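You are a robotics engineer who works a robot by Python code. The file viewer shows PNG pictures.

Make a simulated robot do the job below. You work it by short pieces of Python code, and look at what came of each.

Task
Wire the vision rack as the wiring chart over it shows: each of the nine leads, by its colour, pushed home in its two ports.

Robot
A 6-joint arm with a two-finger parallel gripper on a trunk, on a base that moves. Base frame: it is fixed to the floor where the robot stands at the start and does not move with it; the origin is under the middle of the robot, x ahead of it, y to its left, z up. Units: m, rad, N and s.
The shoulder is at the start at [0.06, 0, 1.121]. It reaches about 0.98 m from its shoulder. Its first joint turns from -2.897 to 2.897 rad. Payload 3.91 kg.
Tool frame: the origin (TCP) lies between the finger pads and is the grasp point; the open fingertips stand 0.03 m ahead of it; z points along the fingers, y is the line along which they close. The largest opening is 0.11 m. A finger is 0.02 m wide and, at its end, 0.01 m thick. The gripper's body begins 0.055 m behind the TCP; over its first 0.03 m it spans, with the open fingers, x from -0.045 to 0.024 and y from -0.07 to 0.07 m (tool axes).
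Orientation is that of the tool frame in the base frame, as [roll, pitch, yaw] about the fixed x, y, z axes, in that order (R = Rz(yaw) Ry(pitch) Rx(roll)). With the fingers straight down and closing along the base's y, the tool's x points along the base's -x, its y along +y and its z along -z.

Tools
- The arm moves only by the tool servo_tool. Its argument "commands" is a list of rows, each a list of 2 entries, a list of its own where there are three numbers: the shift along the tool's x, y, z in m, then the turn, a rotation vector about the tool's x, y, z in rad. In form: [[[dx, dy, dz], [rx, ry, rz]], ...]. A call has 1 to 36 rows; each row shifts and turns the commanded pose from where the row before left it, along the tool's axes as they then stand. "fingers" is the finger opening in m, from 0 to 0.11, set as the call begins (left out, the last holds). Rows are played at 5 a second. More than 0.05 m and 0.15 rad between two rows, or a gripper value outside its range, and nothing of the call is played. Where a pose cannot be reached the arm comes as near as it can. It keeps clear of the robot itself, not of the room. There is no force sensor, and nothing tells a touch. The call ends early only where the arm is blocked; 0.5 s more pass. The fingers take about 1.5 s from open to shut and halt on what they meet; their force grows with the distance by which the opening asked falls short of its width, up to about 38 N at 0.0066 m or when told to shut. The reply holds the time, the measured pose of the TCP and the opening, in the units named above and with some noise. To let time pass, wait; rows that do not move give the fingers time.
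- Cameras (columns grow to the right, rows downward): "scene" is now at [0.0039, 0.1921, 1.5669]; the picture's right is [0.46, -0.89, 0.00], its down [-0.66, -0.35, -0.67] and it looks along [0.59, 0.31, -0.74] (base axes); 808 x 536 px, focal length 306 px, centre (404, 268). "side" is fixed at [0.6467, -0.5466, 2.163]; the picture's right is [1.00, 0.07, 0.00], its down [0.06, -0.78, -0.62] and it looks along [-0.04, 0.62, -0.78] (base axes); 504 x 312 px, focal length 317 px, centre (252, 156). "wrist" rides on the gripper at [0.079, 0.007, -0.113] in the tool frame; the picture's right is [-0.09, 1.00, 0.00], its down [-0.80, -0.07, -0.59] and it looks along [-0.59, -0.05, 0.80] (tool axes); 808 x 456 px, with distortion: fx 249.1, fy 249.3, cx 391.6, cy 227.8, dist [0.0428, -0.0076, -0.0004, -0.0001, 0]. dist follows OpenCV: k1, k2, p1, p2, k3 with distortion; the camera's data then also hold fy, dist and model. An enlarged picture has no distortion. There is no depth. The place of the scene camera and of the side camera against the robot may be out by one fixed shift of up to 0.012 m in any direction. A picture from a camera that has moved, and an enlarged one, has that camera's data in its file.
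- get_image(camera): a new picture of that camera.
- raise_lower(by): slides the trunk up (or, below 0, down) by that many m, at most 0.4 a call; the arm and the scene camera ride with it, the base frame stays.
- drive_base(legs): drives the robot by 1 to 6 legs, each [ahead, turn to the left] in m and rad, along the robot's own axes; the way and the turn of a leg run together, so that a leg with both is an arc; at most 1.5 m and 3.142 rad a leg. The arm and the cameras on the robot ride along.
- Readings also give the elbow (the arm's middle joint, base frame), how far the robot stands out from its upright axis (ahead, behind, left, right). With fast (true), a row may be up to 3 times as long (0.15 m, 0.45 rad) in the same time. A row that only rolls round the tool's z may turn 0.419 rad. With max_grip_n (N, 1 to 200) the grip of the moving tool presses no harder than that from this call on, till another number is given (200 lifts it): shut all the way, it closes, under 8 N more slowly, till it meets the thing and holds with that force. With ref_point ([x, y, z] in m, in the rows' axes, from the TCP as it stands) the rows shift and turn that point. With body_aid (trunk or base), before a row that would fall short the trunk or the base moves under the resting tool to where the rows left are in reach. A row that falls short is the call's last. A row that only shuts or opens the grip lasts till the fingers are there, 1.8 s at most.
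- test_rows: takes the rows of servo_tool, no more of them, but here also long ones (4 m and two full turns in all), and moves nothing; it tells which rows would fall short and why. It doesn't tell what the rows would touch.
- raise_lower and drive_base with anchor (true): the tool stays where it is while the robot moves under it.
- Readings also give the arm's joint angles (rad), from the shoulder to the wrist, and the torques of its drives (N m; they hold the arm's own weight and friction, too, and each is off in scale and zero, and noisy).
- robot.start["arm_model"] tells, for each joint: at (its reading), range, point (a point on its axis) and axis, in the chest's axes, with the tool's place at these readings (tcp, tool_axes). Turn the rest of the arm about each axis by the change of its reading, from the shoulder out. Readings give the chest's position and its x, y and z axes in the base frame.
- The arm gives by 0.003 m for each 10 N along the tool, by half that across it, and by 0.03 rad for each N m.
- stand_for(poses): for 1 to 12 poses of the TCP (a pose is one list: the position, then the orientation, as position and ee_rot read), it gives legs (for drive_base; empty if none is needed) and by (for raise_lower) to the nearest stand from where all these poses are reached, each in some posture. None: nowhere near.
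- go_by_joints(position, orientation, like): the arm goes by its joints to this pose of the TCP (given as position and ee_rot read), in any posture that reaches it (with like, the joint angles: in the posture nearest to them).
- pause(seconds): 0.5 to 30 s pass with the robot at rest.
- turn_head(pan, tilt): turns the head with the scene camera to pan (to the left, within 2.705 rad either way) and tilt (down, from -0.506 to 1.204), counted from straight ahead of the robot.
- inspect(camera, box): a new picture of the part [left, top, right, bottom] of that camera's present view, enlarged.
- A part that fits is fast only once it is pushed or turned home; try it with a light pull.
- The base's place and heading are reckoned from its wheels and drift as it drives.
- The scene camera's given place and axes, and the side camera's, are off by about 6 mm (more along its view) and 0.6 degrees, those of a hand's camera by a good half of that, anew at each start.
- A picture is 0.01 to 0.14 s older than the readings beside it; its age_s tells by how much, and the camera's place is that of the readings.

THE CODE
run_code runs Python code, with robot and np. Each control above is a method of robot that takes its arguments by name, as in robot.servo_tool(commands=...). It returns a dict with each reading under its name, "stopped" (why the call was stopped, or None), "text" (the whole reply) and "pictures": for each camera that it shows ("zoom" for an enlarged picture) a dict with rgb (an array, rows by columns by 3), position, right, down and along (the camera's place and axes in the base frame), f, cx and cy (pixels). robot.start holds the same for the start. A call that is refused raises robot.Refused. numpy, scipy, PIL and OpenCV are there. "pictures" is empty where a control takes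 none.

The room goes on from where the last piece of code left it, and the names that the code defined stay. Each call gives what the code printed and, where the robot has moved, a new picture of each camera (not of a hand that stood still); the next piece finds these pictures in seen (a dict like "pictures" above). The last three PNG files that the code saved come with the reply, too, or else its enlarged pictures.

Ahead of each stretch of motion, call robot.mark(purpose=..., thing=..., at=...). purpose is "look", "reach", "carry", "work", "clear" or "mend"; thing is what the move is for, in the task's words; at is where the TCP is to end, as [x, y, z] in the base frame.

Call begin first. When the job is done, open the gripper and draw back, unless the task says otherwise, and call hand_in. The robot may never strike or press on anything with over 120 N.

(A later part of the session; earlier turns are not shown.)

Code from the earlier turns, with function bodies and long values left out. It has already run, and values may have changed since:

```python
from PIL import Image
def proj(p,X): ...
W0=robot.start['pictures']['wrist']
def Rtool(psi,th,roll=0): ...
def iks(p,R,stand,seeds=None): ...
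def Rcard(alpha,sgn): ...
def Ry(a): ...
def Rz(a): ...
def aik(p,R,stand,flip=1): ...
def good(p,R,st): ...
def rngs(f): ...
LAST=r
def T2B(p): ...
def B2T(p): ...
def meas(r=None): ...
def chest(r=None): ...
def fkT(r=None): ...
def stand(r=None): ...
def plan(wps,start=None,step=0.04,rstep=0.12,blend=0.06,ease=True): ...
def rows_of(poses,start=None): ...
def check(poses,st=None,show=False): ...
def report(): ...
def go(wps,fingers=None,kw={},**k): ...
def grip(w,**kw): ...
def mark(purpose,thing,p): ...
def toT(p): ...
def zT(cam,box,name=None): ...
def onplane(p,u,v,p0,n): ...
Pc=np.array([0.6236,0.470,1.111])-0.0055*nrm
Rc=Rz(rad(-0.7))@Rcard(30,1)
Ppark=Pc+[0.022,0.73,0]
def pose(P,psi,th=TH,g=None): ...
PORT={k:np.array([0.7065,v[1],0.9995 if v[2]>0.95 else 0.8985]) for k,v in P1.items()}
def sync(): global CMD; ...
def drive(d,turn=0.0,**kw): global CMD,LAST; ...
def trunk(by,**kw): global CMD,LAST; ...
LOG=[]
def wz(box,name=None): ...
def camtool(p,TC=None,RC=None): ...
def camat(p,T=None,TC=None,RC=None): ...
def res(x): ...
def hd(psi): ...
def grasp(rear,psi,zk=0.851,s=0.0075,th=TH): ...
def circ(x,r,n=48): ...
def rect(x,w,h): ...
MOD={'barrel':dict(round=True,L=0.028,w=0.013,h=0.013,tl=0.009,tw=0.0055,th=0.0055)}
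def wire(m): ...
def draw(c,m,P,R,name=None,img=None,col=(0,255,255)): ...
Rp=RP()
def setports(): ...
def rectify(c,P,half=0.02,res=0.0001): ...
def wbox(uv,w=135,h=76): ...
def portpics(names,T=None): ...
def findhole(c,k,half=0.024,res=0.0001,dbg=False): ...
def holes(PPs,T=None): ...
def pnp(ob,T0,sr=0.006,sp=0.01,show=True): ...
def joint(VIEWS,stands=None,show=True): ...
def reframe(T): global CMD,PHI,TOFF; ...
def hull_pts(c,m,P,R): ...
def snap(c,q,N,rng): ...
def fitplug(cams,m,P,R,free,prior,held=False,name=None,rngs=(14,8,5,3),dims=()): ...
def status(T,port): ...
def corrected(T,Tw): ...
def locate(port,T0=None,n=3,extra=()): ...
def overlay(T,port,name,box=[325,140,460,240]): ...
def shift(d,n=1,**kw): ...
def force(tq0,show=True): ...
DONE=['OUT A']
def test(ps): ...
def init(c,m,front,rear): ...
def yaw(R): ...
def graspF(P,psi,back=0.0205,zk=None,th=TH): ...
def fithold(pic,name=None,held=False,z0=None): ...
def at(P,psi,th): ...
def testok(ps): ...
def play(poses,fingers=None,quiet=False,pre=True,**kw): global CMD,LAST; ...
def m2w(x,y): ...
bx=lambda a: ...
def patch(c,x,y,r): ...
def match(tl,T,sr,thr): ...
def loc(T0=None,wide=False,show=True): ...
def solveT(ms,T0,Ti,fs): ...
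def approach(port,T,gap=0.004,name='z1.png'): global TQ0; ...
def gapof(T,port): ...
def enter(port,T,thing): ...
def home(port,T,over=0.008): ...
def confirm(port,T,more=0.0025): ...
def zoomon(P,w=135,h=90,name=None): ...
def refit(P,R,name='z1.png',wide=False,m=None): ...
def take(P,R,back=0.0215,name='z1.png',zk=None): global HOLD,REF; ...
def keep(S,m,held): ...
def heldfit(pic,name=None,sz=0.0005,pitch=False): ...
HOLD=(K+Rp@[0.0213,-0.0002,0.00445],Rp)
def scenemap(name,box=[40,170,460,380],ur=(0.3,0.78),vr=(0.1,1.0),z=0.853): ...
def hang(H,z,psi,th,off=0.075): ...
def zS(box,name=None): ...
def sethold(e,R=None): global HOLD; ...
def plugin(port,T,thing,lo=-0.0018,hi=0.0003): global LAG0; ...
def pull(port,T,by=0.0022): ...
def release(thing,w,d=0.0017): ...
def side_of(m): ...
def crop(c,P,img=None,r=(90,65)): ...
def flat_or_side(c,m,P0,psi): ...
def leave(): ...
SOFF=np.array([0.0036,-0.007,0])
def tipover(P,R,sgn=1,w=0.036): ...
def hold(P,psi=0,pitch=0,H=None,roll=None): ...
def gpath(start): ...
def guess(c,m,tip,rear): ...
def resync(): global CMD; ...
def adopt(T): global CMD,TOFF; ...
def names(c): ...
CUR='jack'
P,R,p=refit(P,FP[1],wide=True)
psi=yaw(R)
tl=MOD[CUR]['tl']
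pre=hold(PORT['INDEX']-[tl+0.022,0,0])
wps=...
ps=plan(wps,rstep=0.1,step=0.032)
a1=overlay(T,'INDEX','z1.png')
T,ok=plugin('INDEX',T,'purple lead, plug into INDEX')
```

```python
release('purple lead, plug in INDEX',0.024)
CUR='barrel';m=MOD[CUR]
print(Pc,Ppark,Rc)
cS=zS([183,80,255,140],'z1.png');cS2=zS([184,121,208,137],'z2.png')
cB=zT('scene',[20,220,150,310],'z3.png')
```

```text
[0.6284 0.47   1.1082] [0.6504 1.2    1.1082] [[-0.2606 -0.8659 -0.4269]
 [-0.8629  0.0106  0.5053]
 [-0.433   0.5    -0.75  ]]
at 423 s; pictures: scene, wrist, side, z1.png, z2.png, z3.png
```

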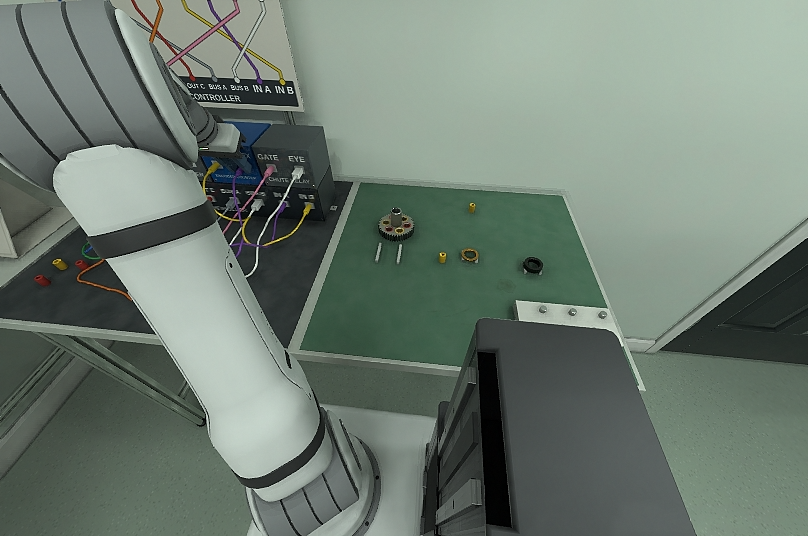

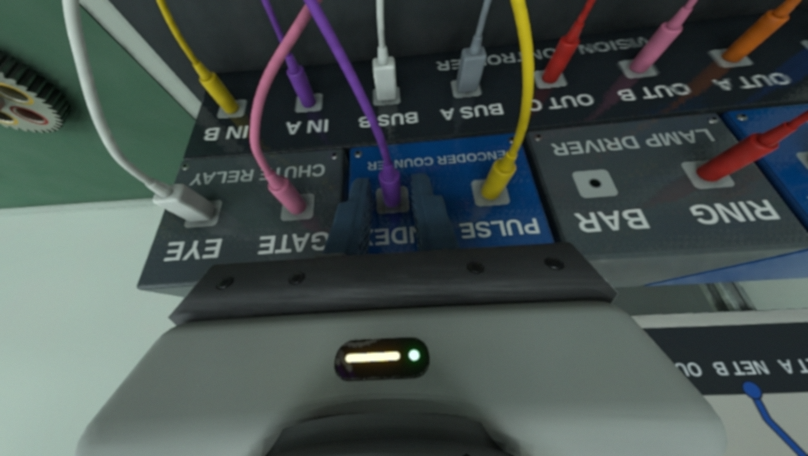

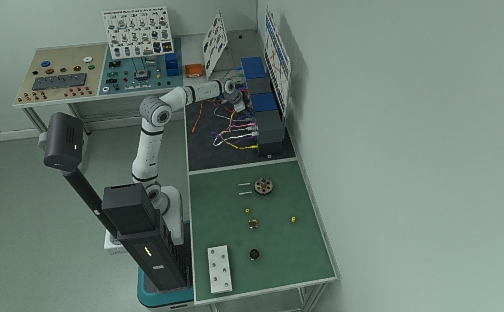

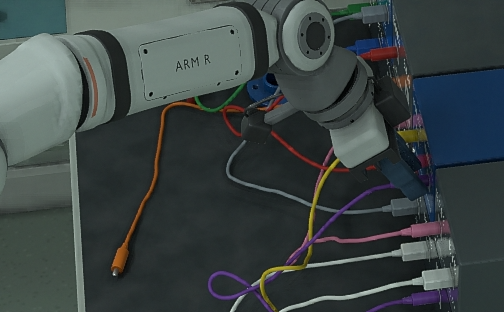

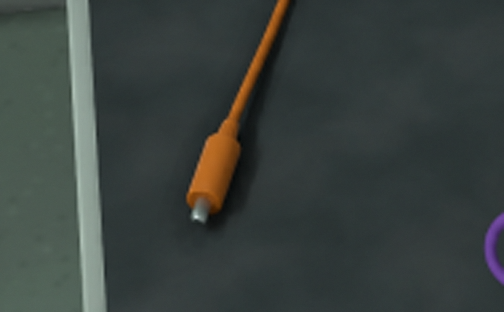

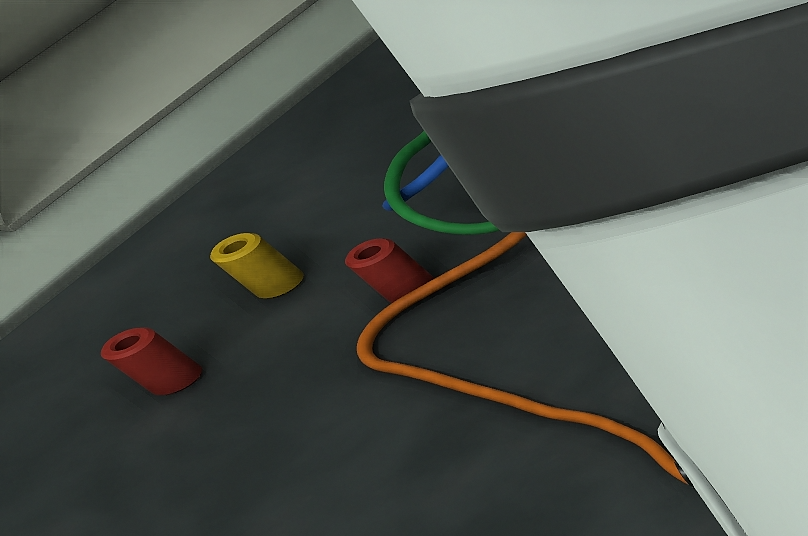

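```python
Pi,Ri=guess(cS2,m,(205,203),(224,141))
PO,RO,_=fitplug([cS2],m,Pi,Ri,[0,1,5],[.005,.005,.2],rngs=(8,5,3));PO=PO+[0.003,0.003,0];print(PO,yaw(RO))
psi=yaw(RO);pg,Rg=graspF(PO,psi,back=0.0215);hov=(pg-0.05*Rg[:,2],Rg)
tl=0.009;pre=hold(PORT['BAR']-[tl+0.022,0,0])
lift=[at(PO+[0.0,-0.005,0.05],psi,60),at(np.array([0.44,0.52,1.0]),-95,60),at(np.array([0.54,0.56,1.07]),-50,60),at(np.array([0.64,0.6175,1.015]),-3,60),pre]
pl=plan([(pg,Rg)]+lift,start=hov)
for vb in (0.36,0.42,0.48,0.58):
    for z in (0.93,):
        print(vb,z);check(pl,(0.154,vb,90,z))
for vb,z in ((0.58,1.12),(0.56,1.12),(0.58,1.05),(0.60,1.05)):
    print(vb,z);check([(Ppark,Rc),(Ppark+[0,0,0.075],Rc),(Pc+[-0.03,0,0.075],Rc),(Pc+[-0.03,0,0],Rc)],(0.154,vb,90,z))
```

```text
fit [  0.86  -0.78 -34.35] inl 125/131
[0.3779 0.5513 0.8566] -107.91876629005752
0.36 0.93
n 22 dmax 0.518 qmin [ 0.78 -0.04  1.87 -0.55  0.7   0.69] qmax [ 1.1   0.14  2.27 -0.24  1.49  2.8 ] dq [0.04 0.06 0.06 0.05 0.09 0.15] 
0.42 0.93
n 22 dmax 0.498 qmin [ 0.9  -0.13  1.94 -0.55  0.65  0.52] qmax [ 1.23  0.06  2.37 -0.28  1.44  2.72] dq [0.04 0.06 0.07 0.07 0.09 0.17] 
0.48 0.93
n 22 dmax 0.485 qmin [ 1.06 -0.2   1.99 -0.55  0.62  0.31] qmax [ 1.37  0.03  2.46 -0.17  1.37  2.62] dq [0.04 0.06 0.08 0.08 0.09 0.18] 
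0.58 0.93
n 22 dmax 0.479 qmin [ 1.38 -0.26  2.01 -0.56  0.6  -0.09] qmax [1.63 0.01 2.54 0.05 1.23 2.4 ] dq [0.05 0.06 0.08 0.1  0.08 0.19] 
0.58 1.12
n 4 dmax 0.772 qmin [ 0.91  0.55  0.32  0.26  1.49 -1.95] qmax [ 2.05  1.13  1.5   0.73  1.86 -0.66] dq [1.14 0.58 1.08 0.46 0.2  1.24] 
0.56 1.12
n 4 dmax 0.784 qmin [ 0.89  0.53  0.46  0.28  1.54 -1.93] qmax [ 2.02  1.16  1.54  0.72  1.84 -0.76] dq [0.   0.07 0.09 0.01 0.16 0.05] UNREACH
0.58 1.05
n 4 dmax 0.795 qmin [ 0.91  0.51  0.37  0.27  1.66 -1.91] qmax [ 2.05  1.11  1.42  0.73  2.02 -0.69] dq [0.   0.04 0.14 0.02 0.17 0.05] UNREACH
0.6 1.05
n 4 dmax 0.783 qmin [ 0.93  0.54  0.59  0.25  1.59 -1.93] qmax [ 2.08  1.01  1.37  0.72  2.04 -0.77] dq [0.   0.04 0.14 0.02 0.17 0.05] UNREACH
at 423 s; pictures: none, as the robot has not moved
```

```python
V=(np.array([0.545,0.55,1.10]),Rtool(-50,60))
ps=plan([leave(),V],rstep=0.11,step=0.035);check(ps);check([V,V],(0.154,0.44,90,0.93))
mark('reach','orange lead, second plug',pg)
play(ps)
drive(0.33,anchor=True);print(LAST['text'][:300])
```

```text
n 12 dmax 0.661 qmin [ 0.62  0.24  1.29 -0.53  0.84  0.86] qmax [ 0.92  0.4   1.6  -0.41  1.59  1.85] dq [0.04 0.04 0.05 0.04 0.08 0.14] 
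n 2 dmax 0.493 qmin [ 1.19 -0.14  1.96 -0.53  1.2   1.42] qmax [ 1.19 -0.14  1.96 -0.53  1.2   1.42] dq [0. 0. 0. 0. 0. 0.] 
t 426.2 cmd [0.545 0.55  1.1  ] meas-cmd mm [-0.5 -1.3 -0.7] fk-cmd [-0.9 -1.1  0.3] rot mrad [-1.  -2.6 -0.4] w 0.0246 
  q [0.618, 0.393, 0.0, 1.3, -0.508, 1.588, 1.852] tq [0.08, -18.9, -1.46, -9.05, -0.73, -0.21, 0.2] stand [ 0.1529  0.1111 89.9848  0.9301] stopped None
t 433.5 cmd [0.545 0.55  1.1  ] meas-cmd mm [-0.   4.6 -0.7] fk-cmd [-1.2  5.   0.3] rot mrad [-0.2 -2.  -0.4] w 0.0246 
  q [1.196, -0.145, 0.0, 1.963, -0.538, 1.192, 1.417] tq [0.06, -7.75, -1.3, -9.62, -0.71, -0.27, 0.24] stand [ 0.1534  0.4463 90.0196  0.9299] stopped None
time_s: 433.5
position: [0.4035, 0.6632, 1.1]
ee_rot: [3.14, 0.525, 2.496]
width: 0.0246
joint angles: [1.196, -0.145, 0.0, 1.963, -0.538, 1.192, 1.417]
joint torques: [0.06, -7.75, -1.3, -9.62, -0.71, -0.27, 0.24]
elbow: [0.0165, 0.5171, 1.3309]
trunk travel left (down, up): [-0.355, 0.255]
robot x
at 434 s; pictures: scene, wrist, side
```

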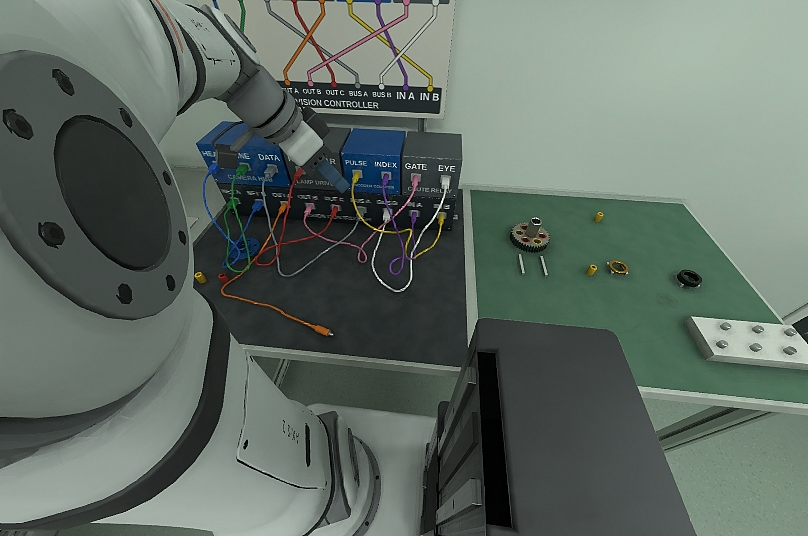

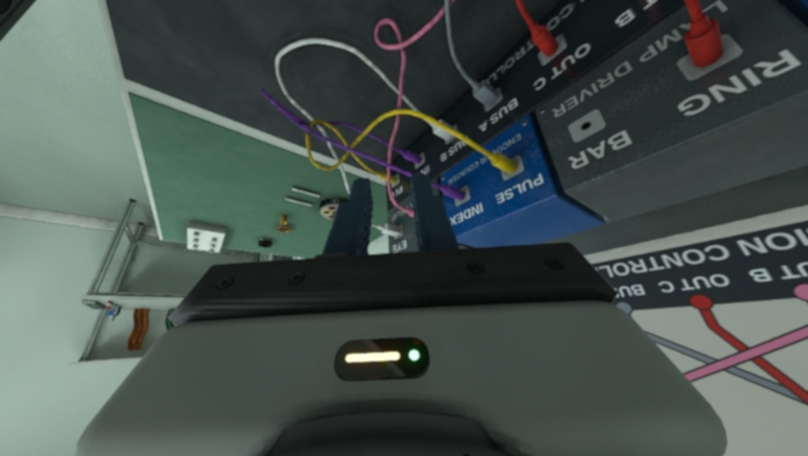

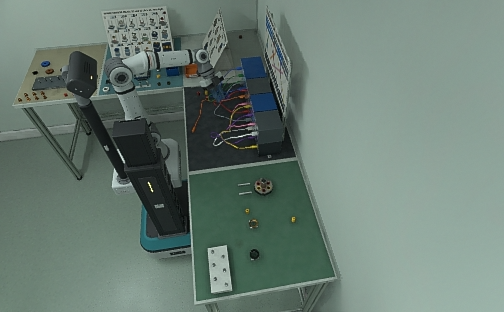

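```python
resync()
cO=zT('scene',[300,315,345,345],'z1.png')
cB=zT('scene',[185,180,345,310],'z2.png')
scenemap('z3.png',box=[180,150,480,360],ur=(0.32,0.74),vr=(0.28,0.95))
```

```text
at 434 s; pictures: z1.png, z2.png, z3.png
```

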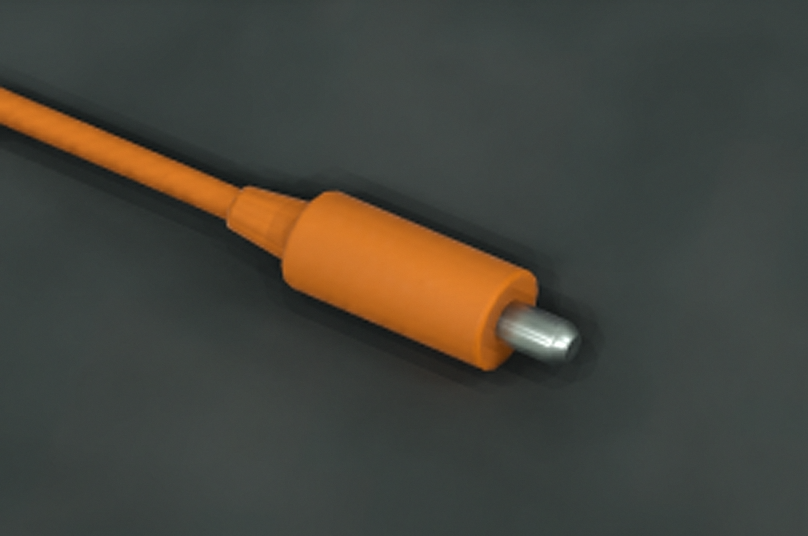

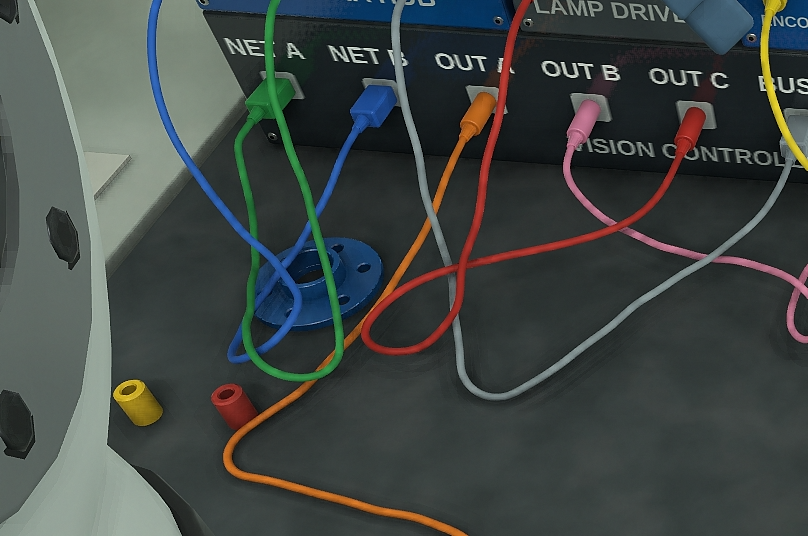

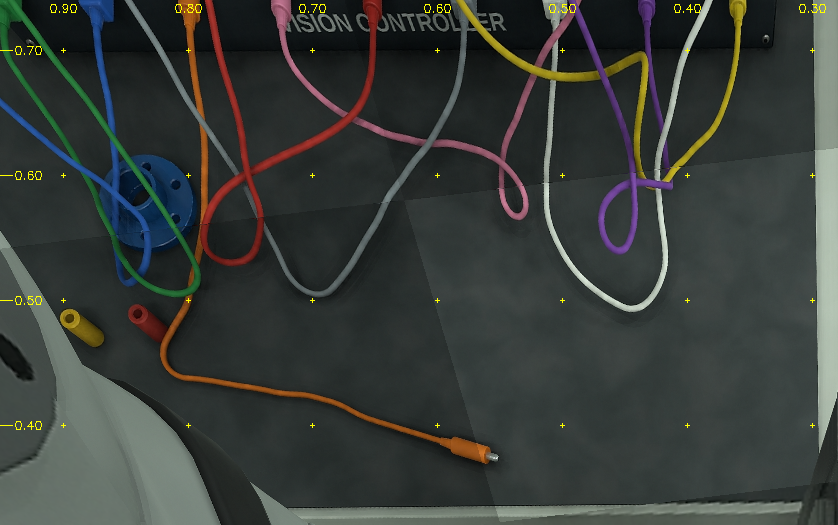

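```python
FO_=fitplug([cO],m,*guess(cO,m,(507,320),(315,238)),[0,1,5],[.005,.005,.2])[:2]
P=FO_[0]+SOFF+[0.002,0.002,0];psi=yaw(FO_[1]);print(P,psi)
pg,Rg=graspF(P,psi,back=0.0215);hov=(pg-0.05*Rg[:,2],Rg)
wps=[(np.array([0.43,0.595,1.01]),Rtool(-95,60)),hov]
ps=plan(wps,rstep=0.11,step=0.035);Q=check(ps)
mark('reach','orange lead, second plug',pg)
play(ps,0.024);resync()
P,R,p=refit(P,FO_[1],wide=True)
```

```text
fit [-0.05 -0.03  3.58] inl 128/132
[0.3796 0.5539 0.8566] -106.95728612169563
n 12 dmax 0.488 qmin [ 0.95 -0.14  1.97 -0.55  1.21  1.47] qmax [ 1.18  0.01  2.32 -0.32  1.42  2.66] dq [0.04 0.03 0.06 0.04 0.06 0.14] 
t 436.4 cmd [0.395  0.6044 0.9256] meas-cmd mm [0.6 0.1 0.2] fk-cmd [-0.8 -1.1 -0.2] rot mrad [ 1.4 -1.   5.2] w 0.0246 
  q [0.946, 0.002, 0.0, 2.327, -0.325, 1.258, 2.658] tq [0.62, -8.99, -1.32, -7.18, -0.35, 0.28, 0.09] stand [ 0.1534  0.4464 90.0252  0.9299] stopped None
fit [ 0.78  0.76 -8.01] inl 106/106
[0.3801 0.5529 0.8566] -107.41611121225522
at 436 s; pictures: scene, wrist, side, z1.png
```

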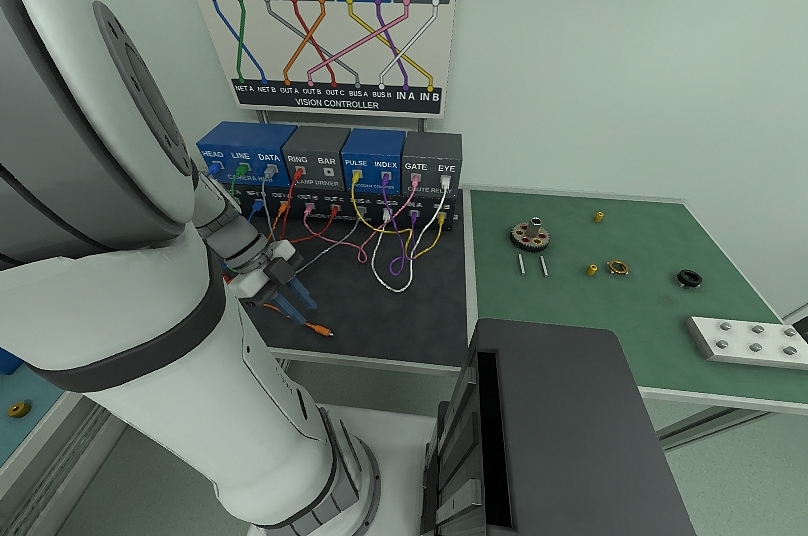

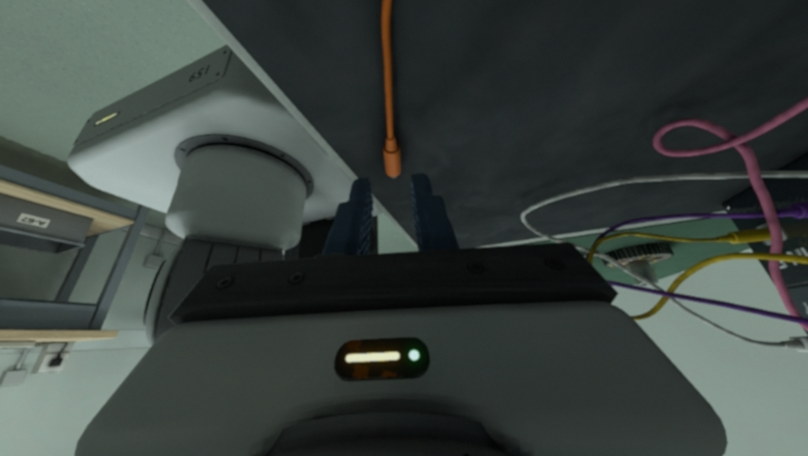

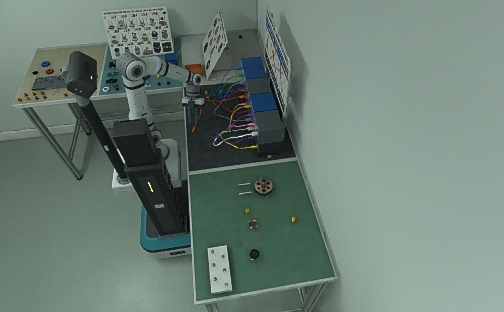

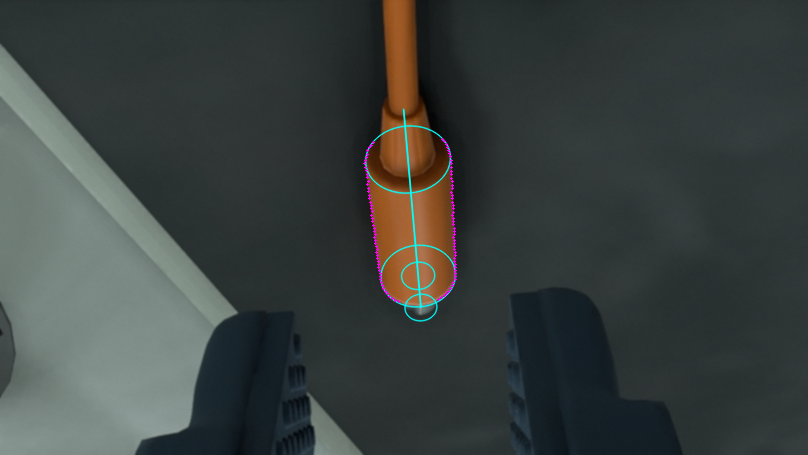

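```python
take(P,R,back=0.0215)
psi=yaw(R);tl=MOD[CUR]['tl'];pre=hold(PORT['BAR']-[tl+0.022,0,0])
wps=[at(P+[0.002,-0.025,0.045],psi+2,60),at(np.array([0.43,0.505,0.99]),-88,60),at(np.array([0.535,0.56,1.065]),-45,59),at(np.array([0.635,0.6175,1.018]),-3,60),pre]
ps=plan(wps,rstep=0.1,step=0.028);Q=check(ps);print(testok(ps))
for p_,R_ in ps[::2]:
    rear=p_+R_@(HOLD[0]-0.04*Rp[:,0]);print(rear,'to OUT A rear %.3f'%np.linalg.norm(rear-(PORT['OUT A']-[0.04,0,0])),'to kink %.3f'%np.linalg.norm(rear-[0.45,0.815,0.853]))
```

```text
t 438.4 cmd [0.3884 0.5795 0.8823] meas-cmd mm [ 2.1  1.2 -0.4] fk-cmd [-0.   1.1  0.3] rot mrad [ 2.1 -2.1 -5.3] w 0.0107 
  q [0.998, 0.051, 0.0, 2.424, -0.361, 1.112, 2.688] tq [0.0, -8.4, -0.82, -4.92, 0.07, -0.01, 0.24] stand [ 0.1535  0.4464 90.0252  0.93  ] stopped None
fit [-0.08  0.26  0.27  6.6 ] inl 104/104
in hand [21.4249  0.2559  5.4714]
n 24 dmax 0.490 qmin [ 1.01 -0.21  1.97 -0.57  0.63  0.43] qmax [ 1.29  0.05  2.42 -0.23  1.34  2.66] dq [0.03 0.06 0.04 0.06 0.07 0.15] 
True
[0.3922 0.5858 0.8664] to OUT A rear 0.321 to kink 0.237
[0.3968 0.5651 0.9099] to OUT A rear 0.327 to kink 0.262
[0.4159 0.5529 0.9585] to OUT A rear 0.324 to kink 0.285
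[0.4359 0.5509 0.9952] to OUT A rear 0.319 to kink 0.300
[0.4561 0.5611 1.0165] to OUT A rear 0.305 to kink 0.302
[0.4765 0.5724 1.0359] to OUT A rear 0.293 to kink 0.305
[0.4973 0.5832 1.0524] to OUT A rear 0.282 to kink 0.309
[0.5193 0.5929 1.0554] to OUT A rear 0.265 to kink 0.308
[0.5425 0.6016 1.0452] to OUT A rear 0.242 to kink 0.302
[0.5662 0.6099 1.0328] to OUT A rear 0.217 to kink 0.296
[0.5908 0.6178 1.0202] to OUT A rear 0.194 to kink 0.294
[0.6271 0.6179 1.0037] to OUT A rear 0.172 to kink 0.305
at 438 s; pictures: scene, wrist, side, z1.png
```

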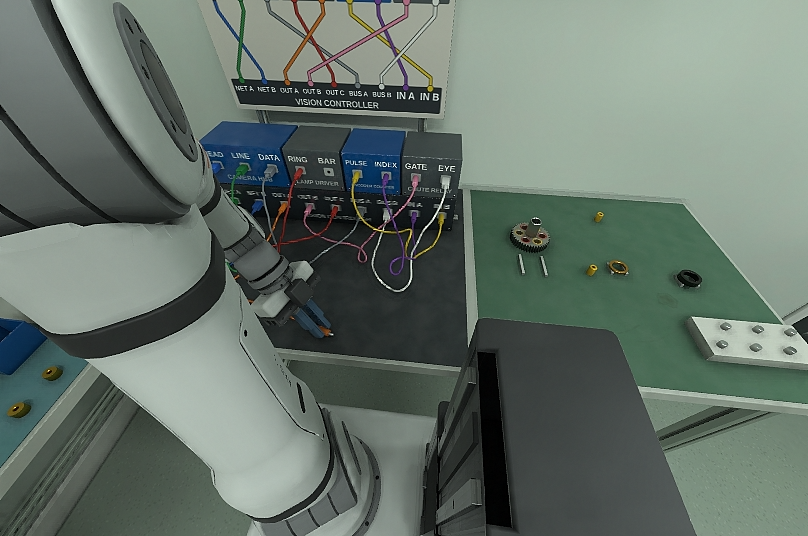

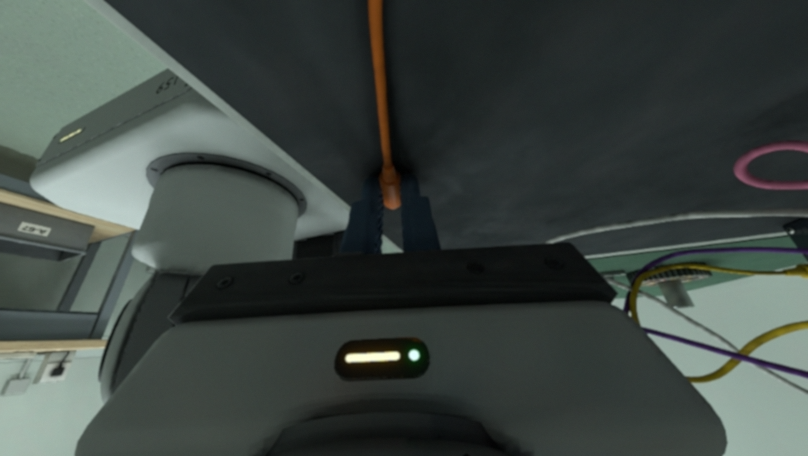

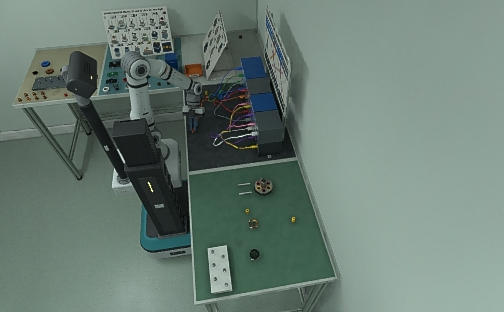

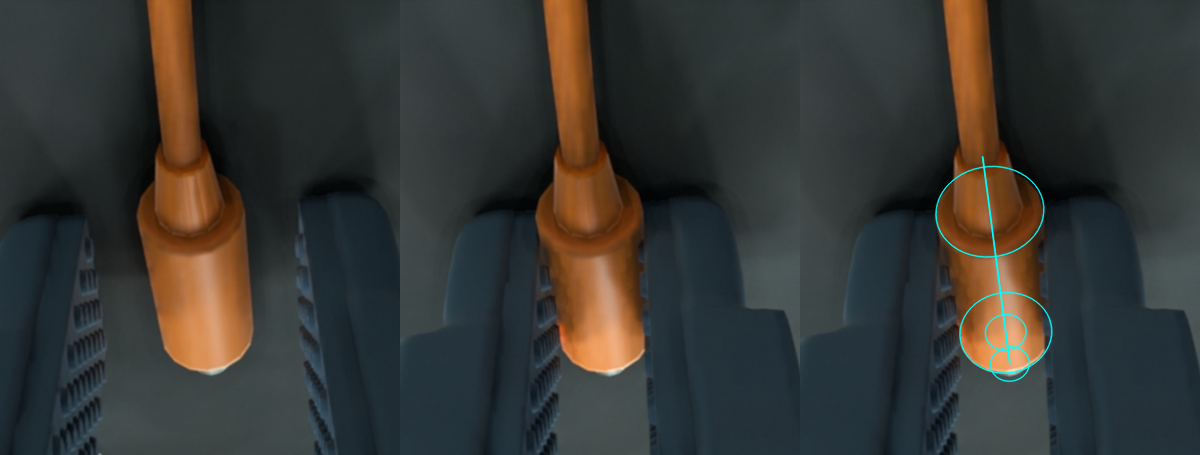

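```python
mark('carry','orange lead, plug to BAR',pre[0])
play(ps)
T=loc(wide=True);status(T,'BAR');a1=overlay(T,'BAR','z1.png')
heldfit(a1,'z2.png');heldfit(a1,sz=0.003);heldfit(a1,sz=0.003,pitch=True);
zS([183,80,255,140],'z3.png');
```

```text
t 443.7 cmd [0.6477 0.6175 1.0255] meas-cmd mm [ 0.8  2.1 -1.3] fk-cmd [-0.6  0.8 -0.8] rot mrad [-4.8  1.6 -5.4] w 0.0107 
  q [1.29, 0.049, 0.0, 1.967, -0.244, 0.637, 0.445] tq [0.12, -12.25, -1.23, -9.02, -0.4, -0.76, 0.22] stand [ 0.1534  0.4464 90.0252  0.9299] stopped None
loc n 117 inl 114 med 0.08 mm T-CMD mm [-0.09 -2.34 -1.49] mrad [-3.6  5.3 -9.6]
BAR tip-port mm [-22.23  -2.78  -1.68] face gap 31.23 roll,pitch,yaw deg [-0.21  0.31 -0.55]
fit [ 0.18 -0.11 -0.08] inl 45/47
held fit [21.6092 -0.1144  5.3943] HOLD [21.4249  0.      5.4714]
fit [ 0.26 -0.13 -0.13] inl 46/47
held fit [21.6856 -0.126   5.342 ] HOLD [21.4249  0.      5.4714]
fit [  1.23  -0.17  -0.54 -18.28] inl 46/47
held fit [22.6582 -0.1686  4.9309] HOLD [21.4249  0.      5.4714]
at 444 s; pictures: scene, wrist, side, z1.png, z2.png, z3.png
```

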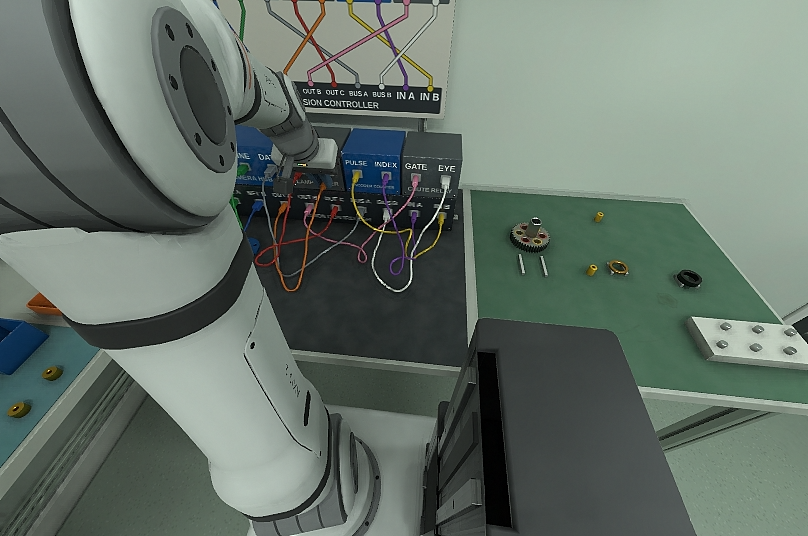

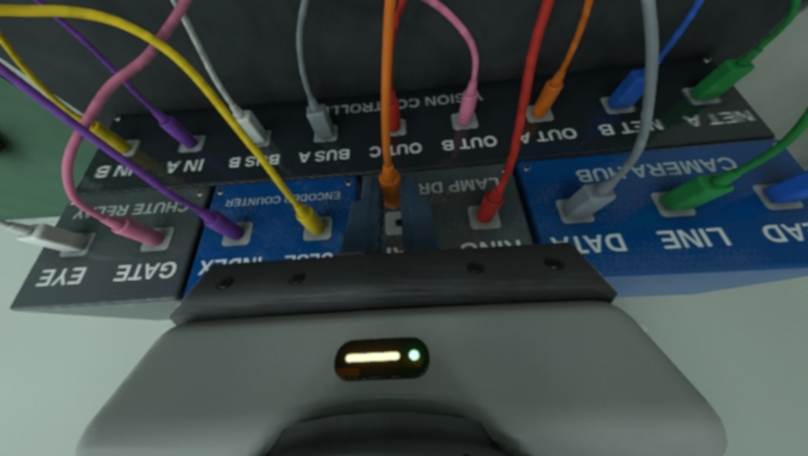

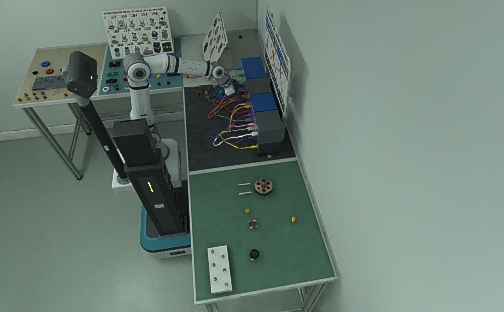

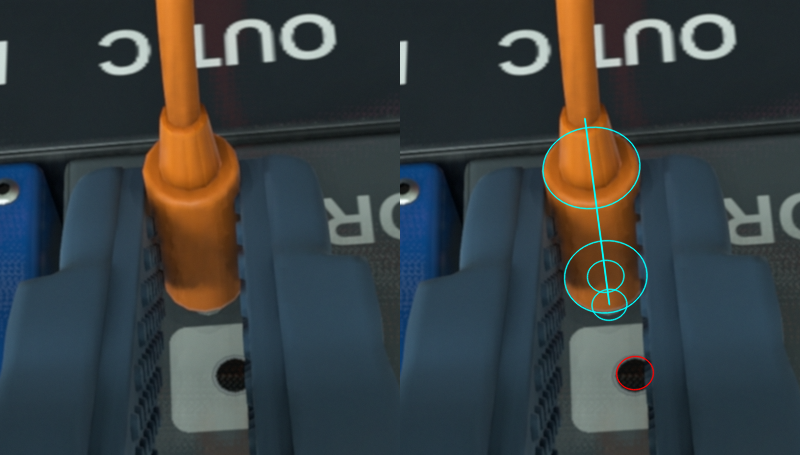

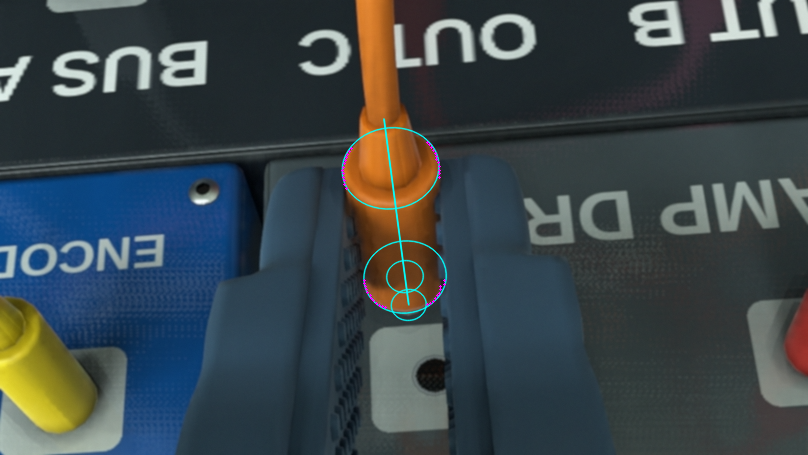

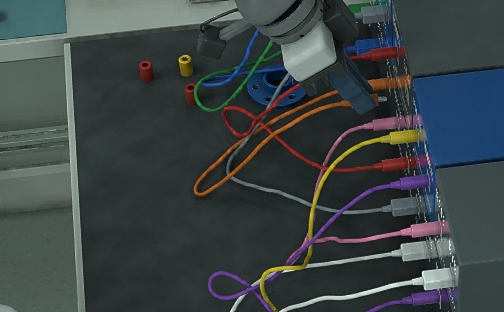

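```python
T=loc();adopt(T); sethold([0.0217,-0.00013,0.0053]); T,ok=plugin('BAR',T,'orange lead, plug into BAR'); print(ok,len(DONE))
```

```text
loc n 115 inl 114 med 0.04 mm T-CMD mm [ 0.14 -2.35 -1.79] mrad [-3.2  5.7 -9.3]
loc n 121 inl 121 med 0.09 mm T-CMD mm [-0.63  0.59  0.45] mrad [-3.1  1.  -7.3]
BAR tip-port mm [-4.54  0.47  0.57] face gap 13.54 roll,pitch,yaw deg [-0.17 -0.2  -0.08]
loc n 103 inl 102 med 0.04 mm T-CMD mm [-2.48  0.01  0.53] mrad [3.9 5.2 1.6]
BAR tip-port mm [ 2.54 -0.08 -0.06] face gap 6.46 roll,pitch,yaw deg [0.41 0.24 0.51]
force on plug N [ 1.8 -0.4  2.9]
loc n 98 inl 98 med 0.04 mm T-CMD mm [-9.17  0.18  1.12] mrad [ 2.4 23.1 -0.6]
BAR tip-port mm [ 9.48 -0.03 -0.13] face gap -0.49 roll,pitch,yaw deg [0.33 1.26 0.38]
force on plug N [22.1  0.1  2. ]
lag 0.008547932643696132
BAR tip-port mm [ 9.44 -0.03  0.1 ] face gap -0.44 roll,pitch,yaw deg [ 0.41 -0.06  0.42]
force on plug N [-4.2  0.8  2.2]
came out by 0.05 mm
True 18
at 448 s; pictures: scene, wrist, side, z3.png
```

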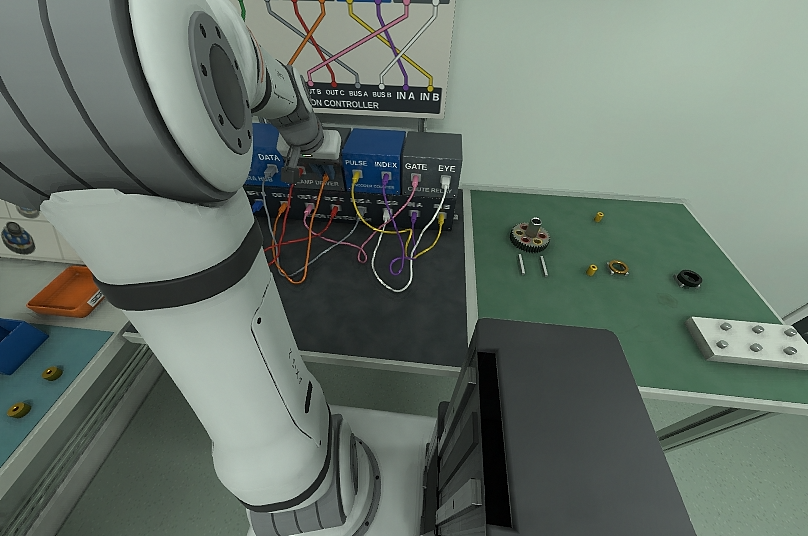

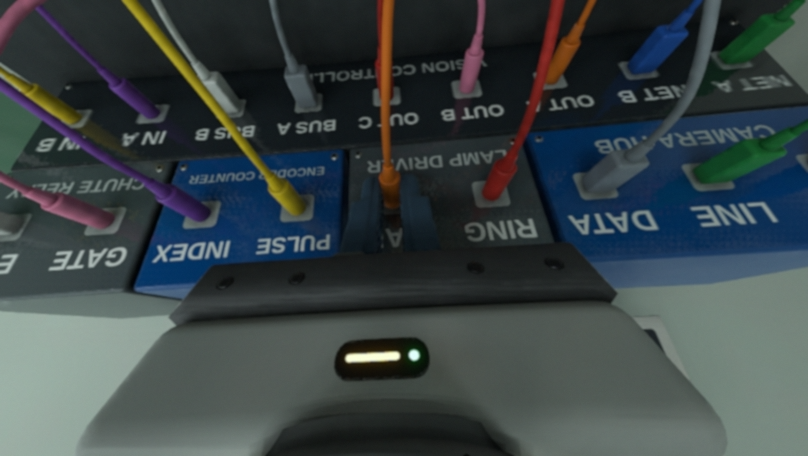

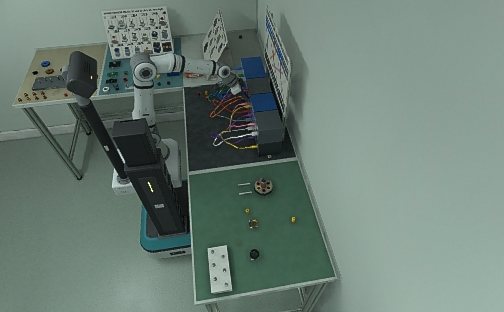

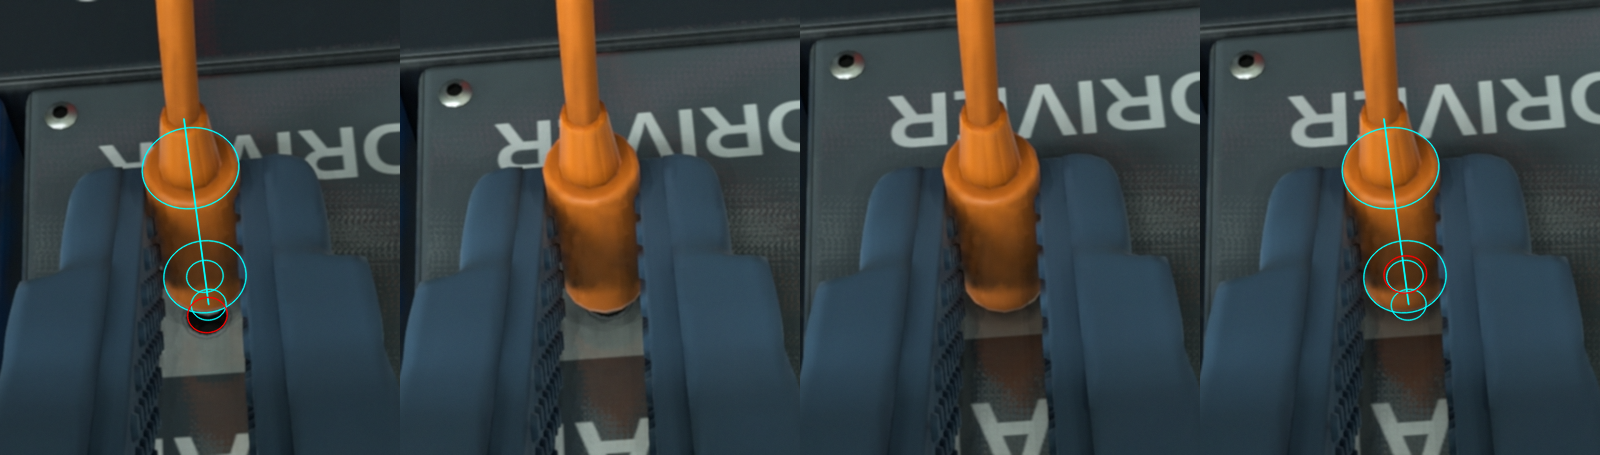

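```python
release('orange lead, plug in BAR',0.024)
T=loc()
from PIL import ImageDraw
names_t=['HEAD','LINE','DATA','RING','BAR','PULSE','INDEX','GATE','EYE'];names_b=['NET A','NET B','OUT A','OUT B','OUT C','BUS A','BUS B','IN A','IN B']
def audit(names,name):
    ims=[]
    for n_ in names:
        uv=proj(camat(W0,T),PORT[n_]-[0.008,0,0])
        if not(-10<uv[0]<818 and 0<uv[1]<456): continue
        z=wz(wbox(uv,96,54));im=Image.fromarray(z['rgb'][:,134:674]).resize((400,338));ImageDraw.Draw(im).text((5,5),n_,fill=(255,255,0));ims.append(np.array(im))
    while len(ims)%3: ims.append(np.zeros_like(ims[0]))
    Image.fromarray(np.vstack([np.hstack(ims[i:i+3]) for i in range(0,len(ims),3)])).save(name)
audit(names_t,'z1.png');audit(names_b,'z2.png')
zS([185,5,250,90],'z3.png');
```

```text
loc n 89 inl 89 med 0.03 mm T-CMD mm [0.31 0.13 0.19] mrad [3.  6.9 0.6]
at 449 s; pictures: scene, wrist, side, z1.png, z2.png, z3.png
```

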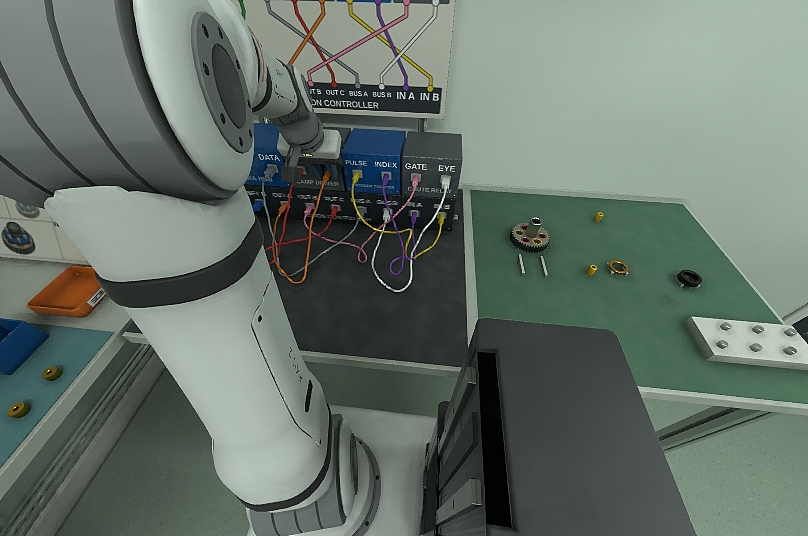

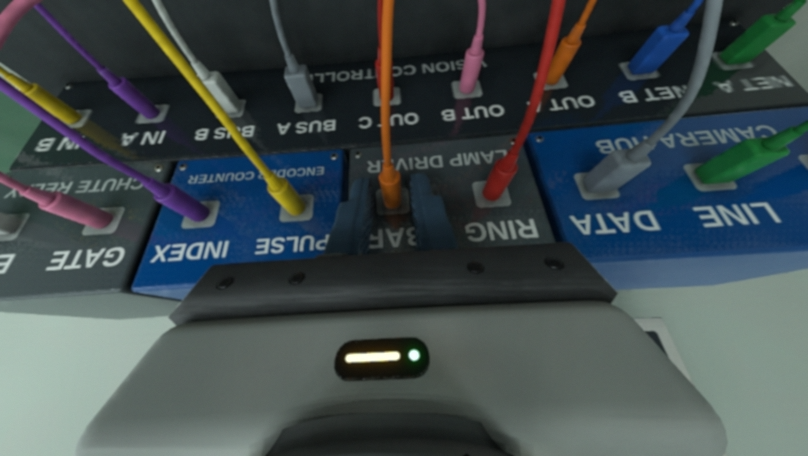

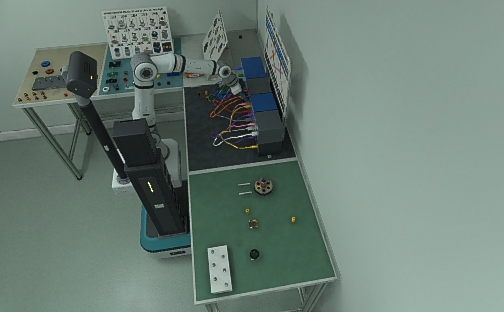

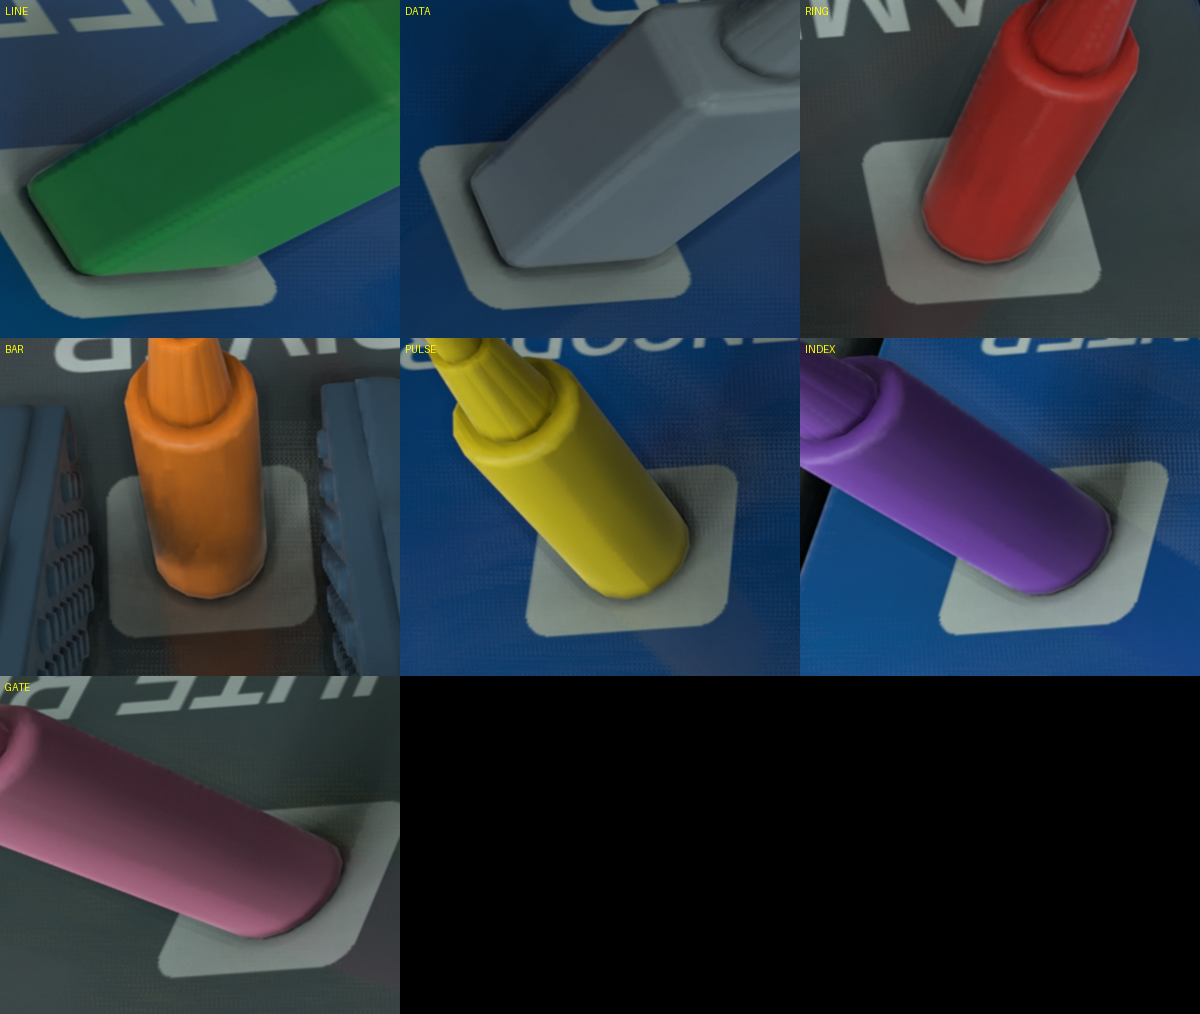

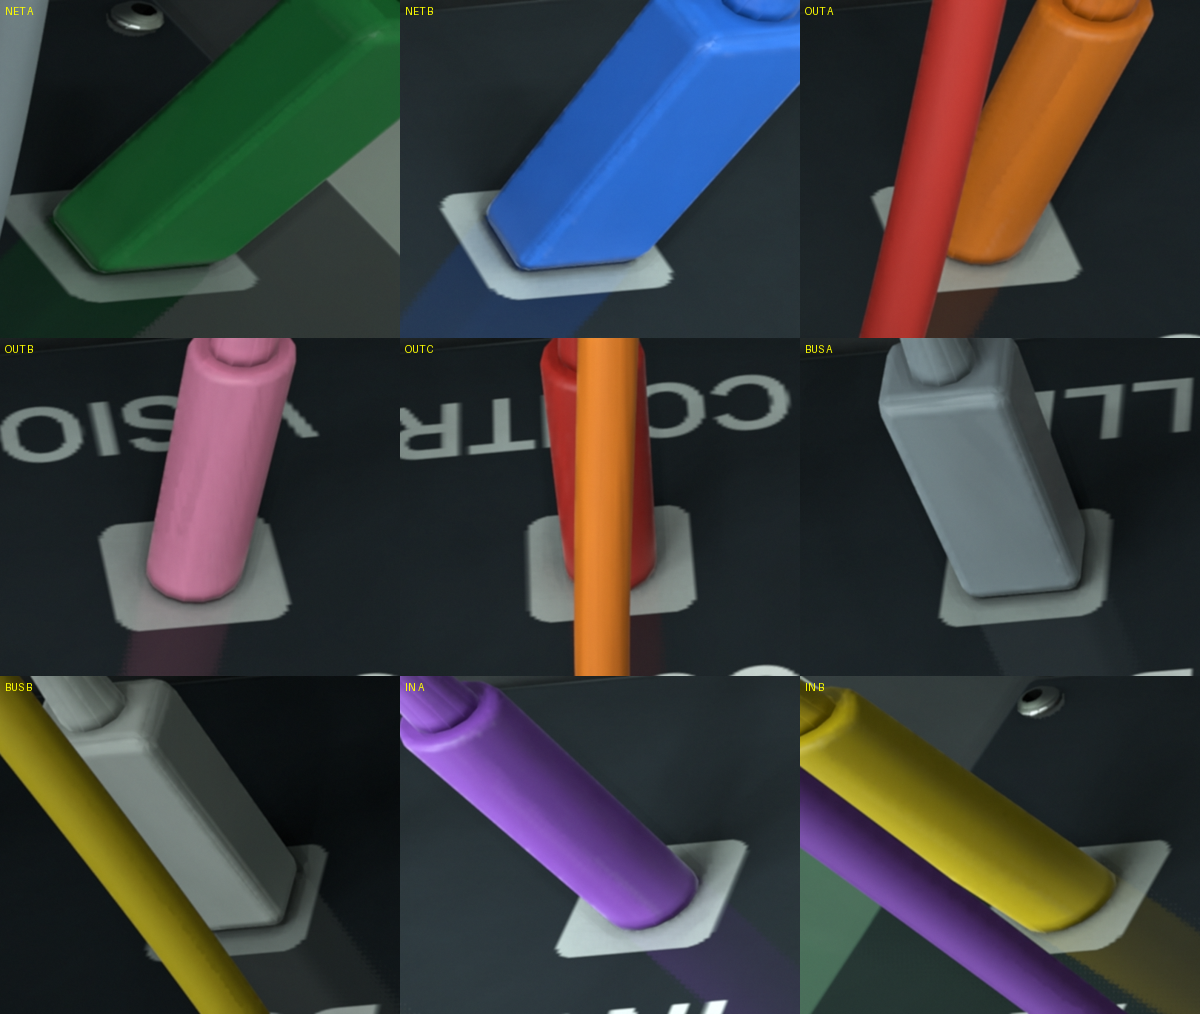

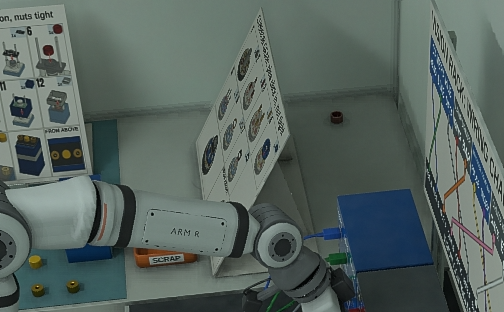

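```python
sp=robot.start['pictures']
Image.fromarray(sp['scene']['rgb']).save('z1.png')
Image.fromarray(sp['side']['rgb'][10:190,170:310]).resize((840,1080),Image.BICUBIC).save('z2.png')
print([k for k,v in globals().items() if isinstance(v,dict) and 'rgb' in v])
print([(i,p_['t'],np.round(p_['cmd'][0],3)) for i,p_ in enumerate(LOG[:14])])
import os;print(os.listdir('.'))
```

```text
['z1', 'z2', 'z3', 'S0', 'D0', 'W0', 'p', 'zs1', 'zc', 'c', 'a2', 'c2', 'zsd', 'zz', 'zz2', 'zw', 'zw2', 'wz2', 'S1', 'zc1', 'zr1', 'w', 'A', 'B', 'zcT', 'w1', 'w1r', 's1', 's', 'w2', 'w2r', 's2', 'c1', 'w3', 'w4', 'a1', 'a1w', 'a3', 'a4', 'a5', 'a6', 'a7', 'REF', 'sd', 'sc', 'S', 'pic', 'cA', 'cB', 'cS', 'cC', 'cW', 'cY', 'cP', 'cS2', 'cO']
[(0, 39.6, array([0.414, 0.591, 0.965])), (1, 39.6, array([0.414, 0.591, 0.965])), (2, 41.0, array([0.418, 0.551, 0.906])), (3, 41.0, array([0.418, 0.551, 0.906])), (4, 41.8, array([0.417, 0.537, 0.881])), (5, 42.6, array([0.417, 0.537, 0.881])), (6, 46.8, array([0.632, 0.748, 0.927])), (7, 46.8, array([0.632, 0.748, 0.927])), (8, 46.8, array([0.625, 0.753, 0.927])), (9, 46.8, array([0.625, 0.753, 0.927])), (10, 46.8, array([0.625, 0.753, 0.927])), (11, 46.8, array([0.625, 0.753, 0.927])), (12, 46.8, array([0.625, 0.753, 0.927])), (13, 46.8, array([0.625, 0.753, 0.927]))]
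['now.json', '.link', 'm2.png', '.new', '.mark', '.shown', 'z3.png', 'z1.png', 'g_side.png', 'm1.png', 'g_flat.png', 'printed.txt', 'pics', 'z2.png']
at 449 s; pictures: z1.png, z2.png
```

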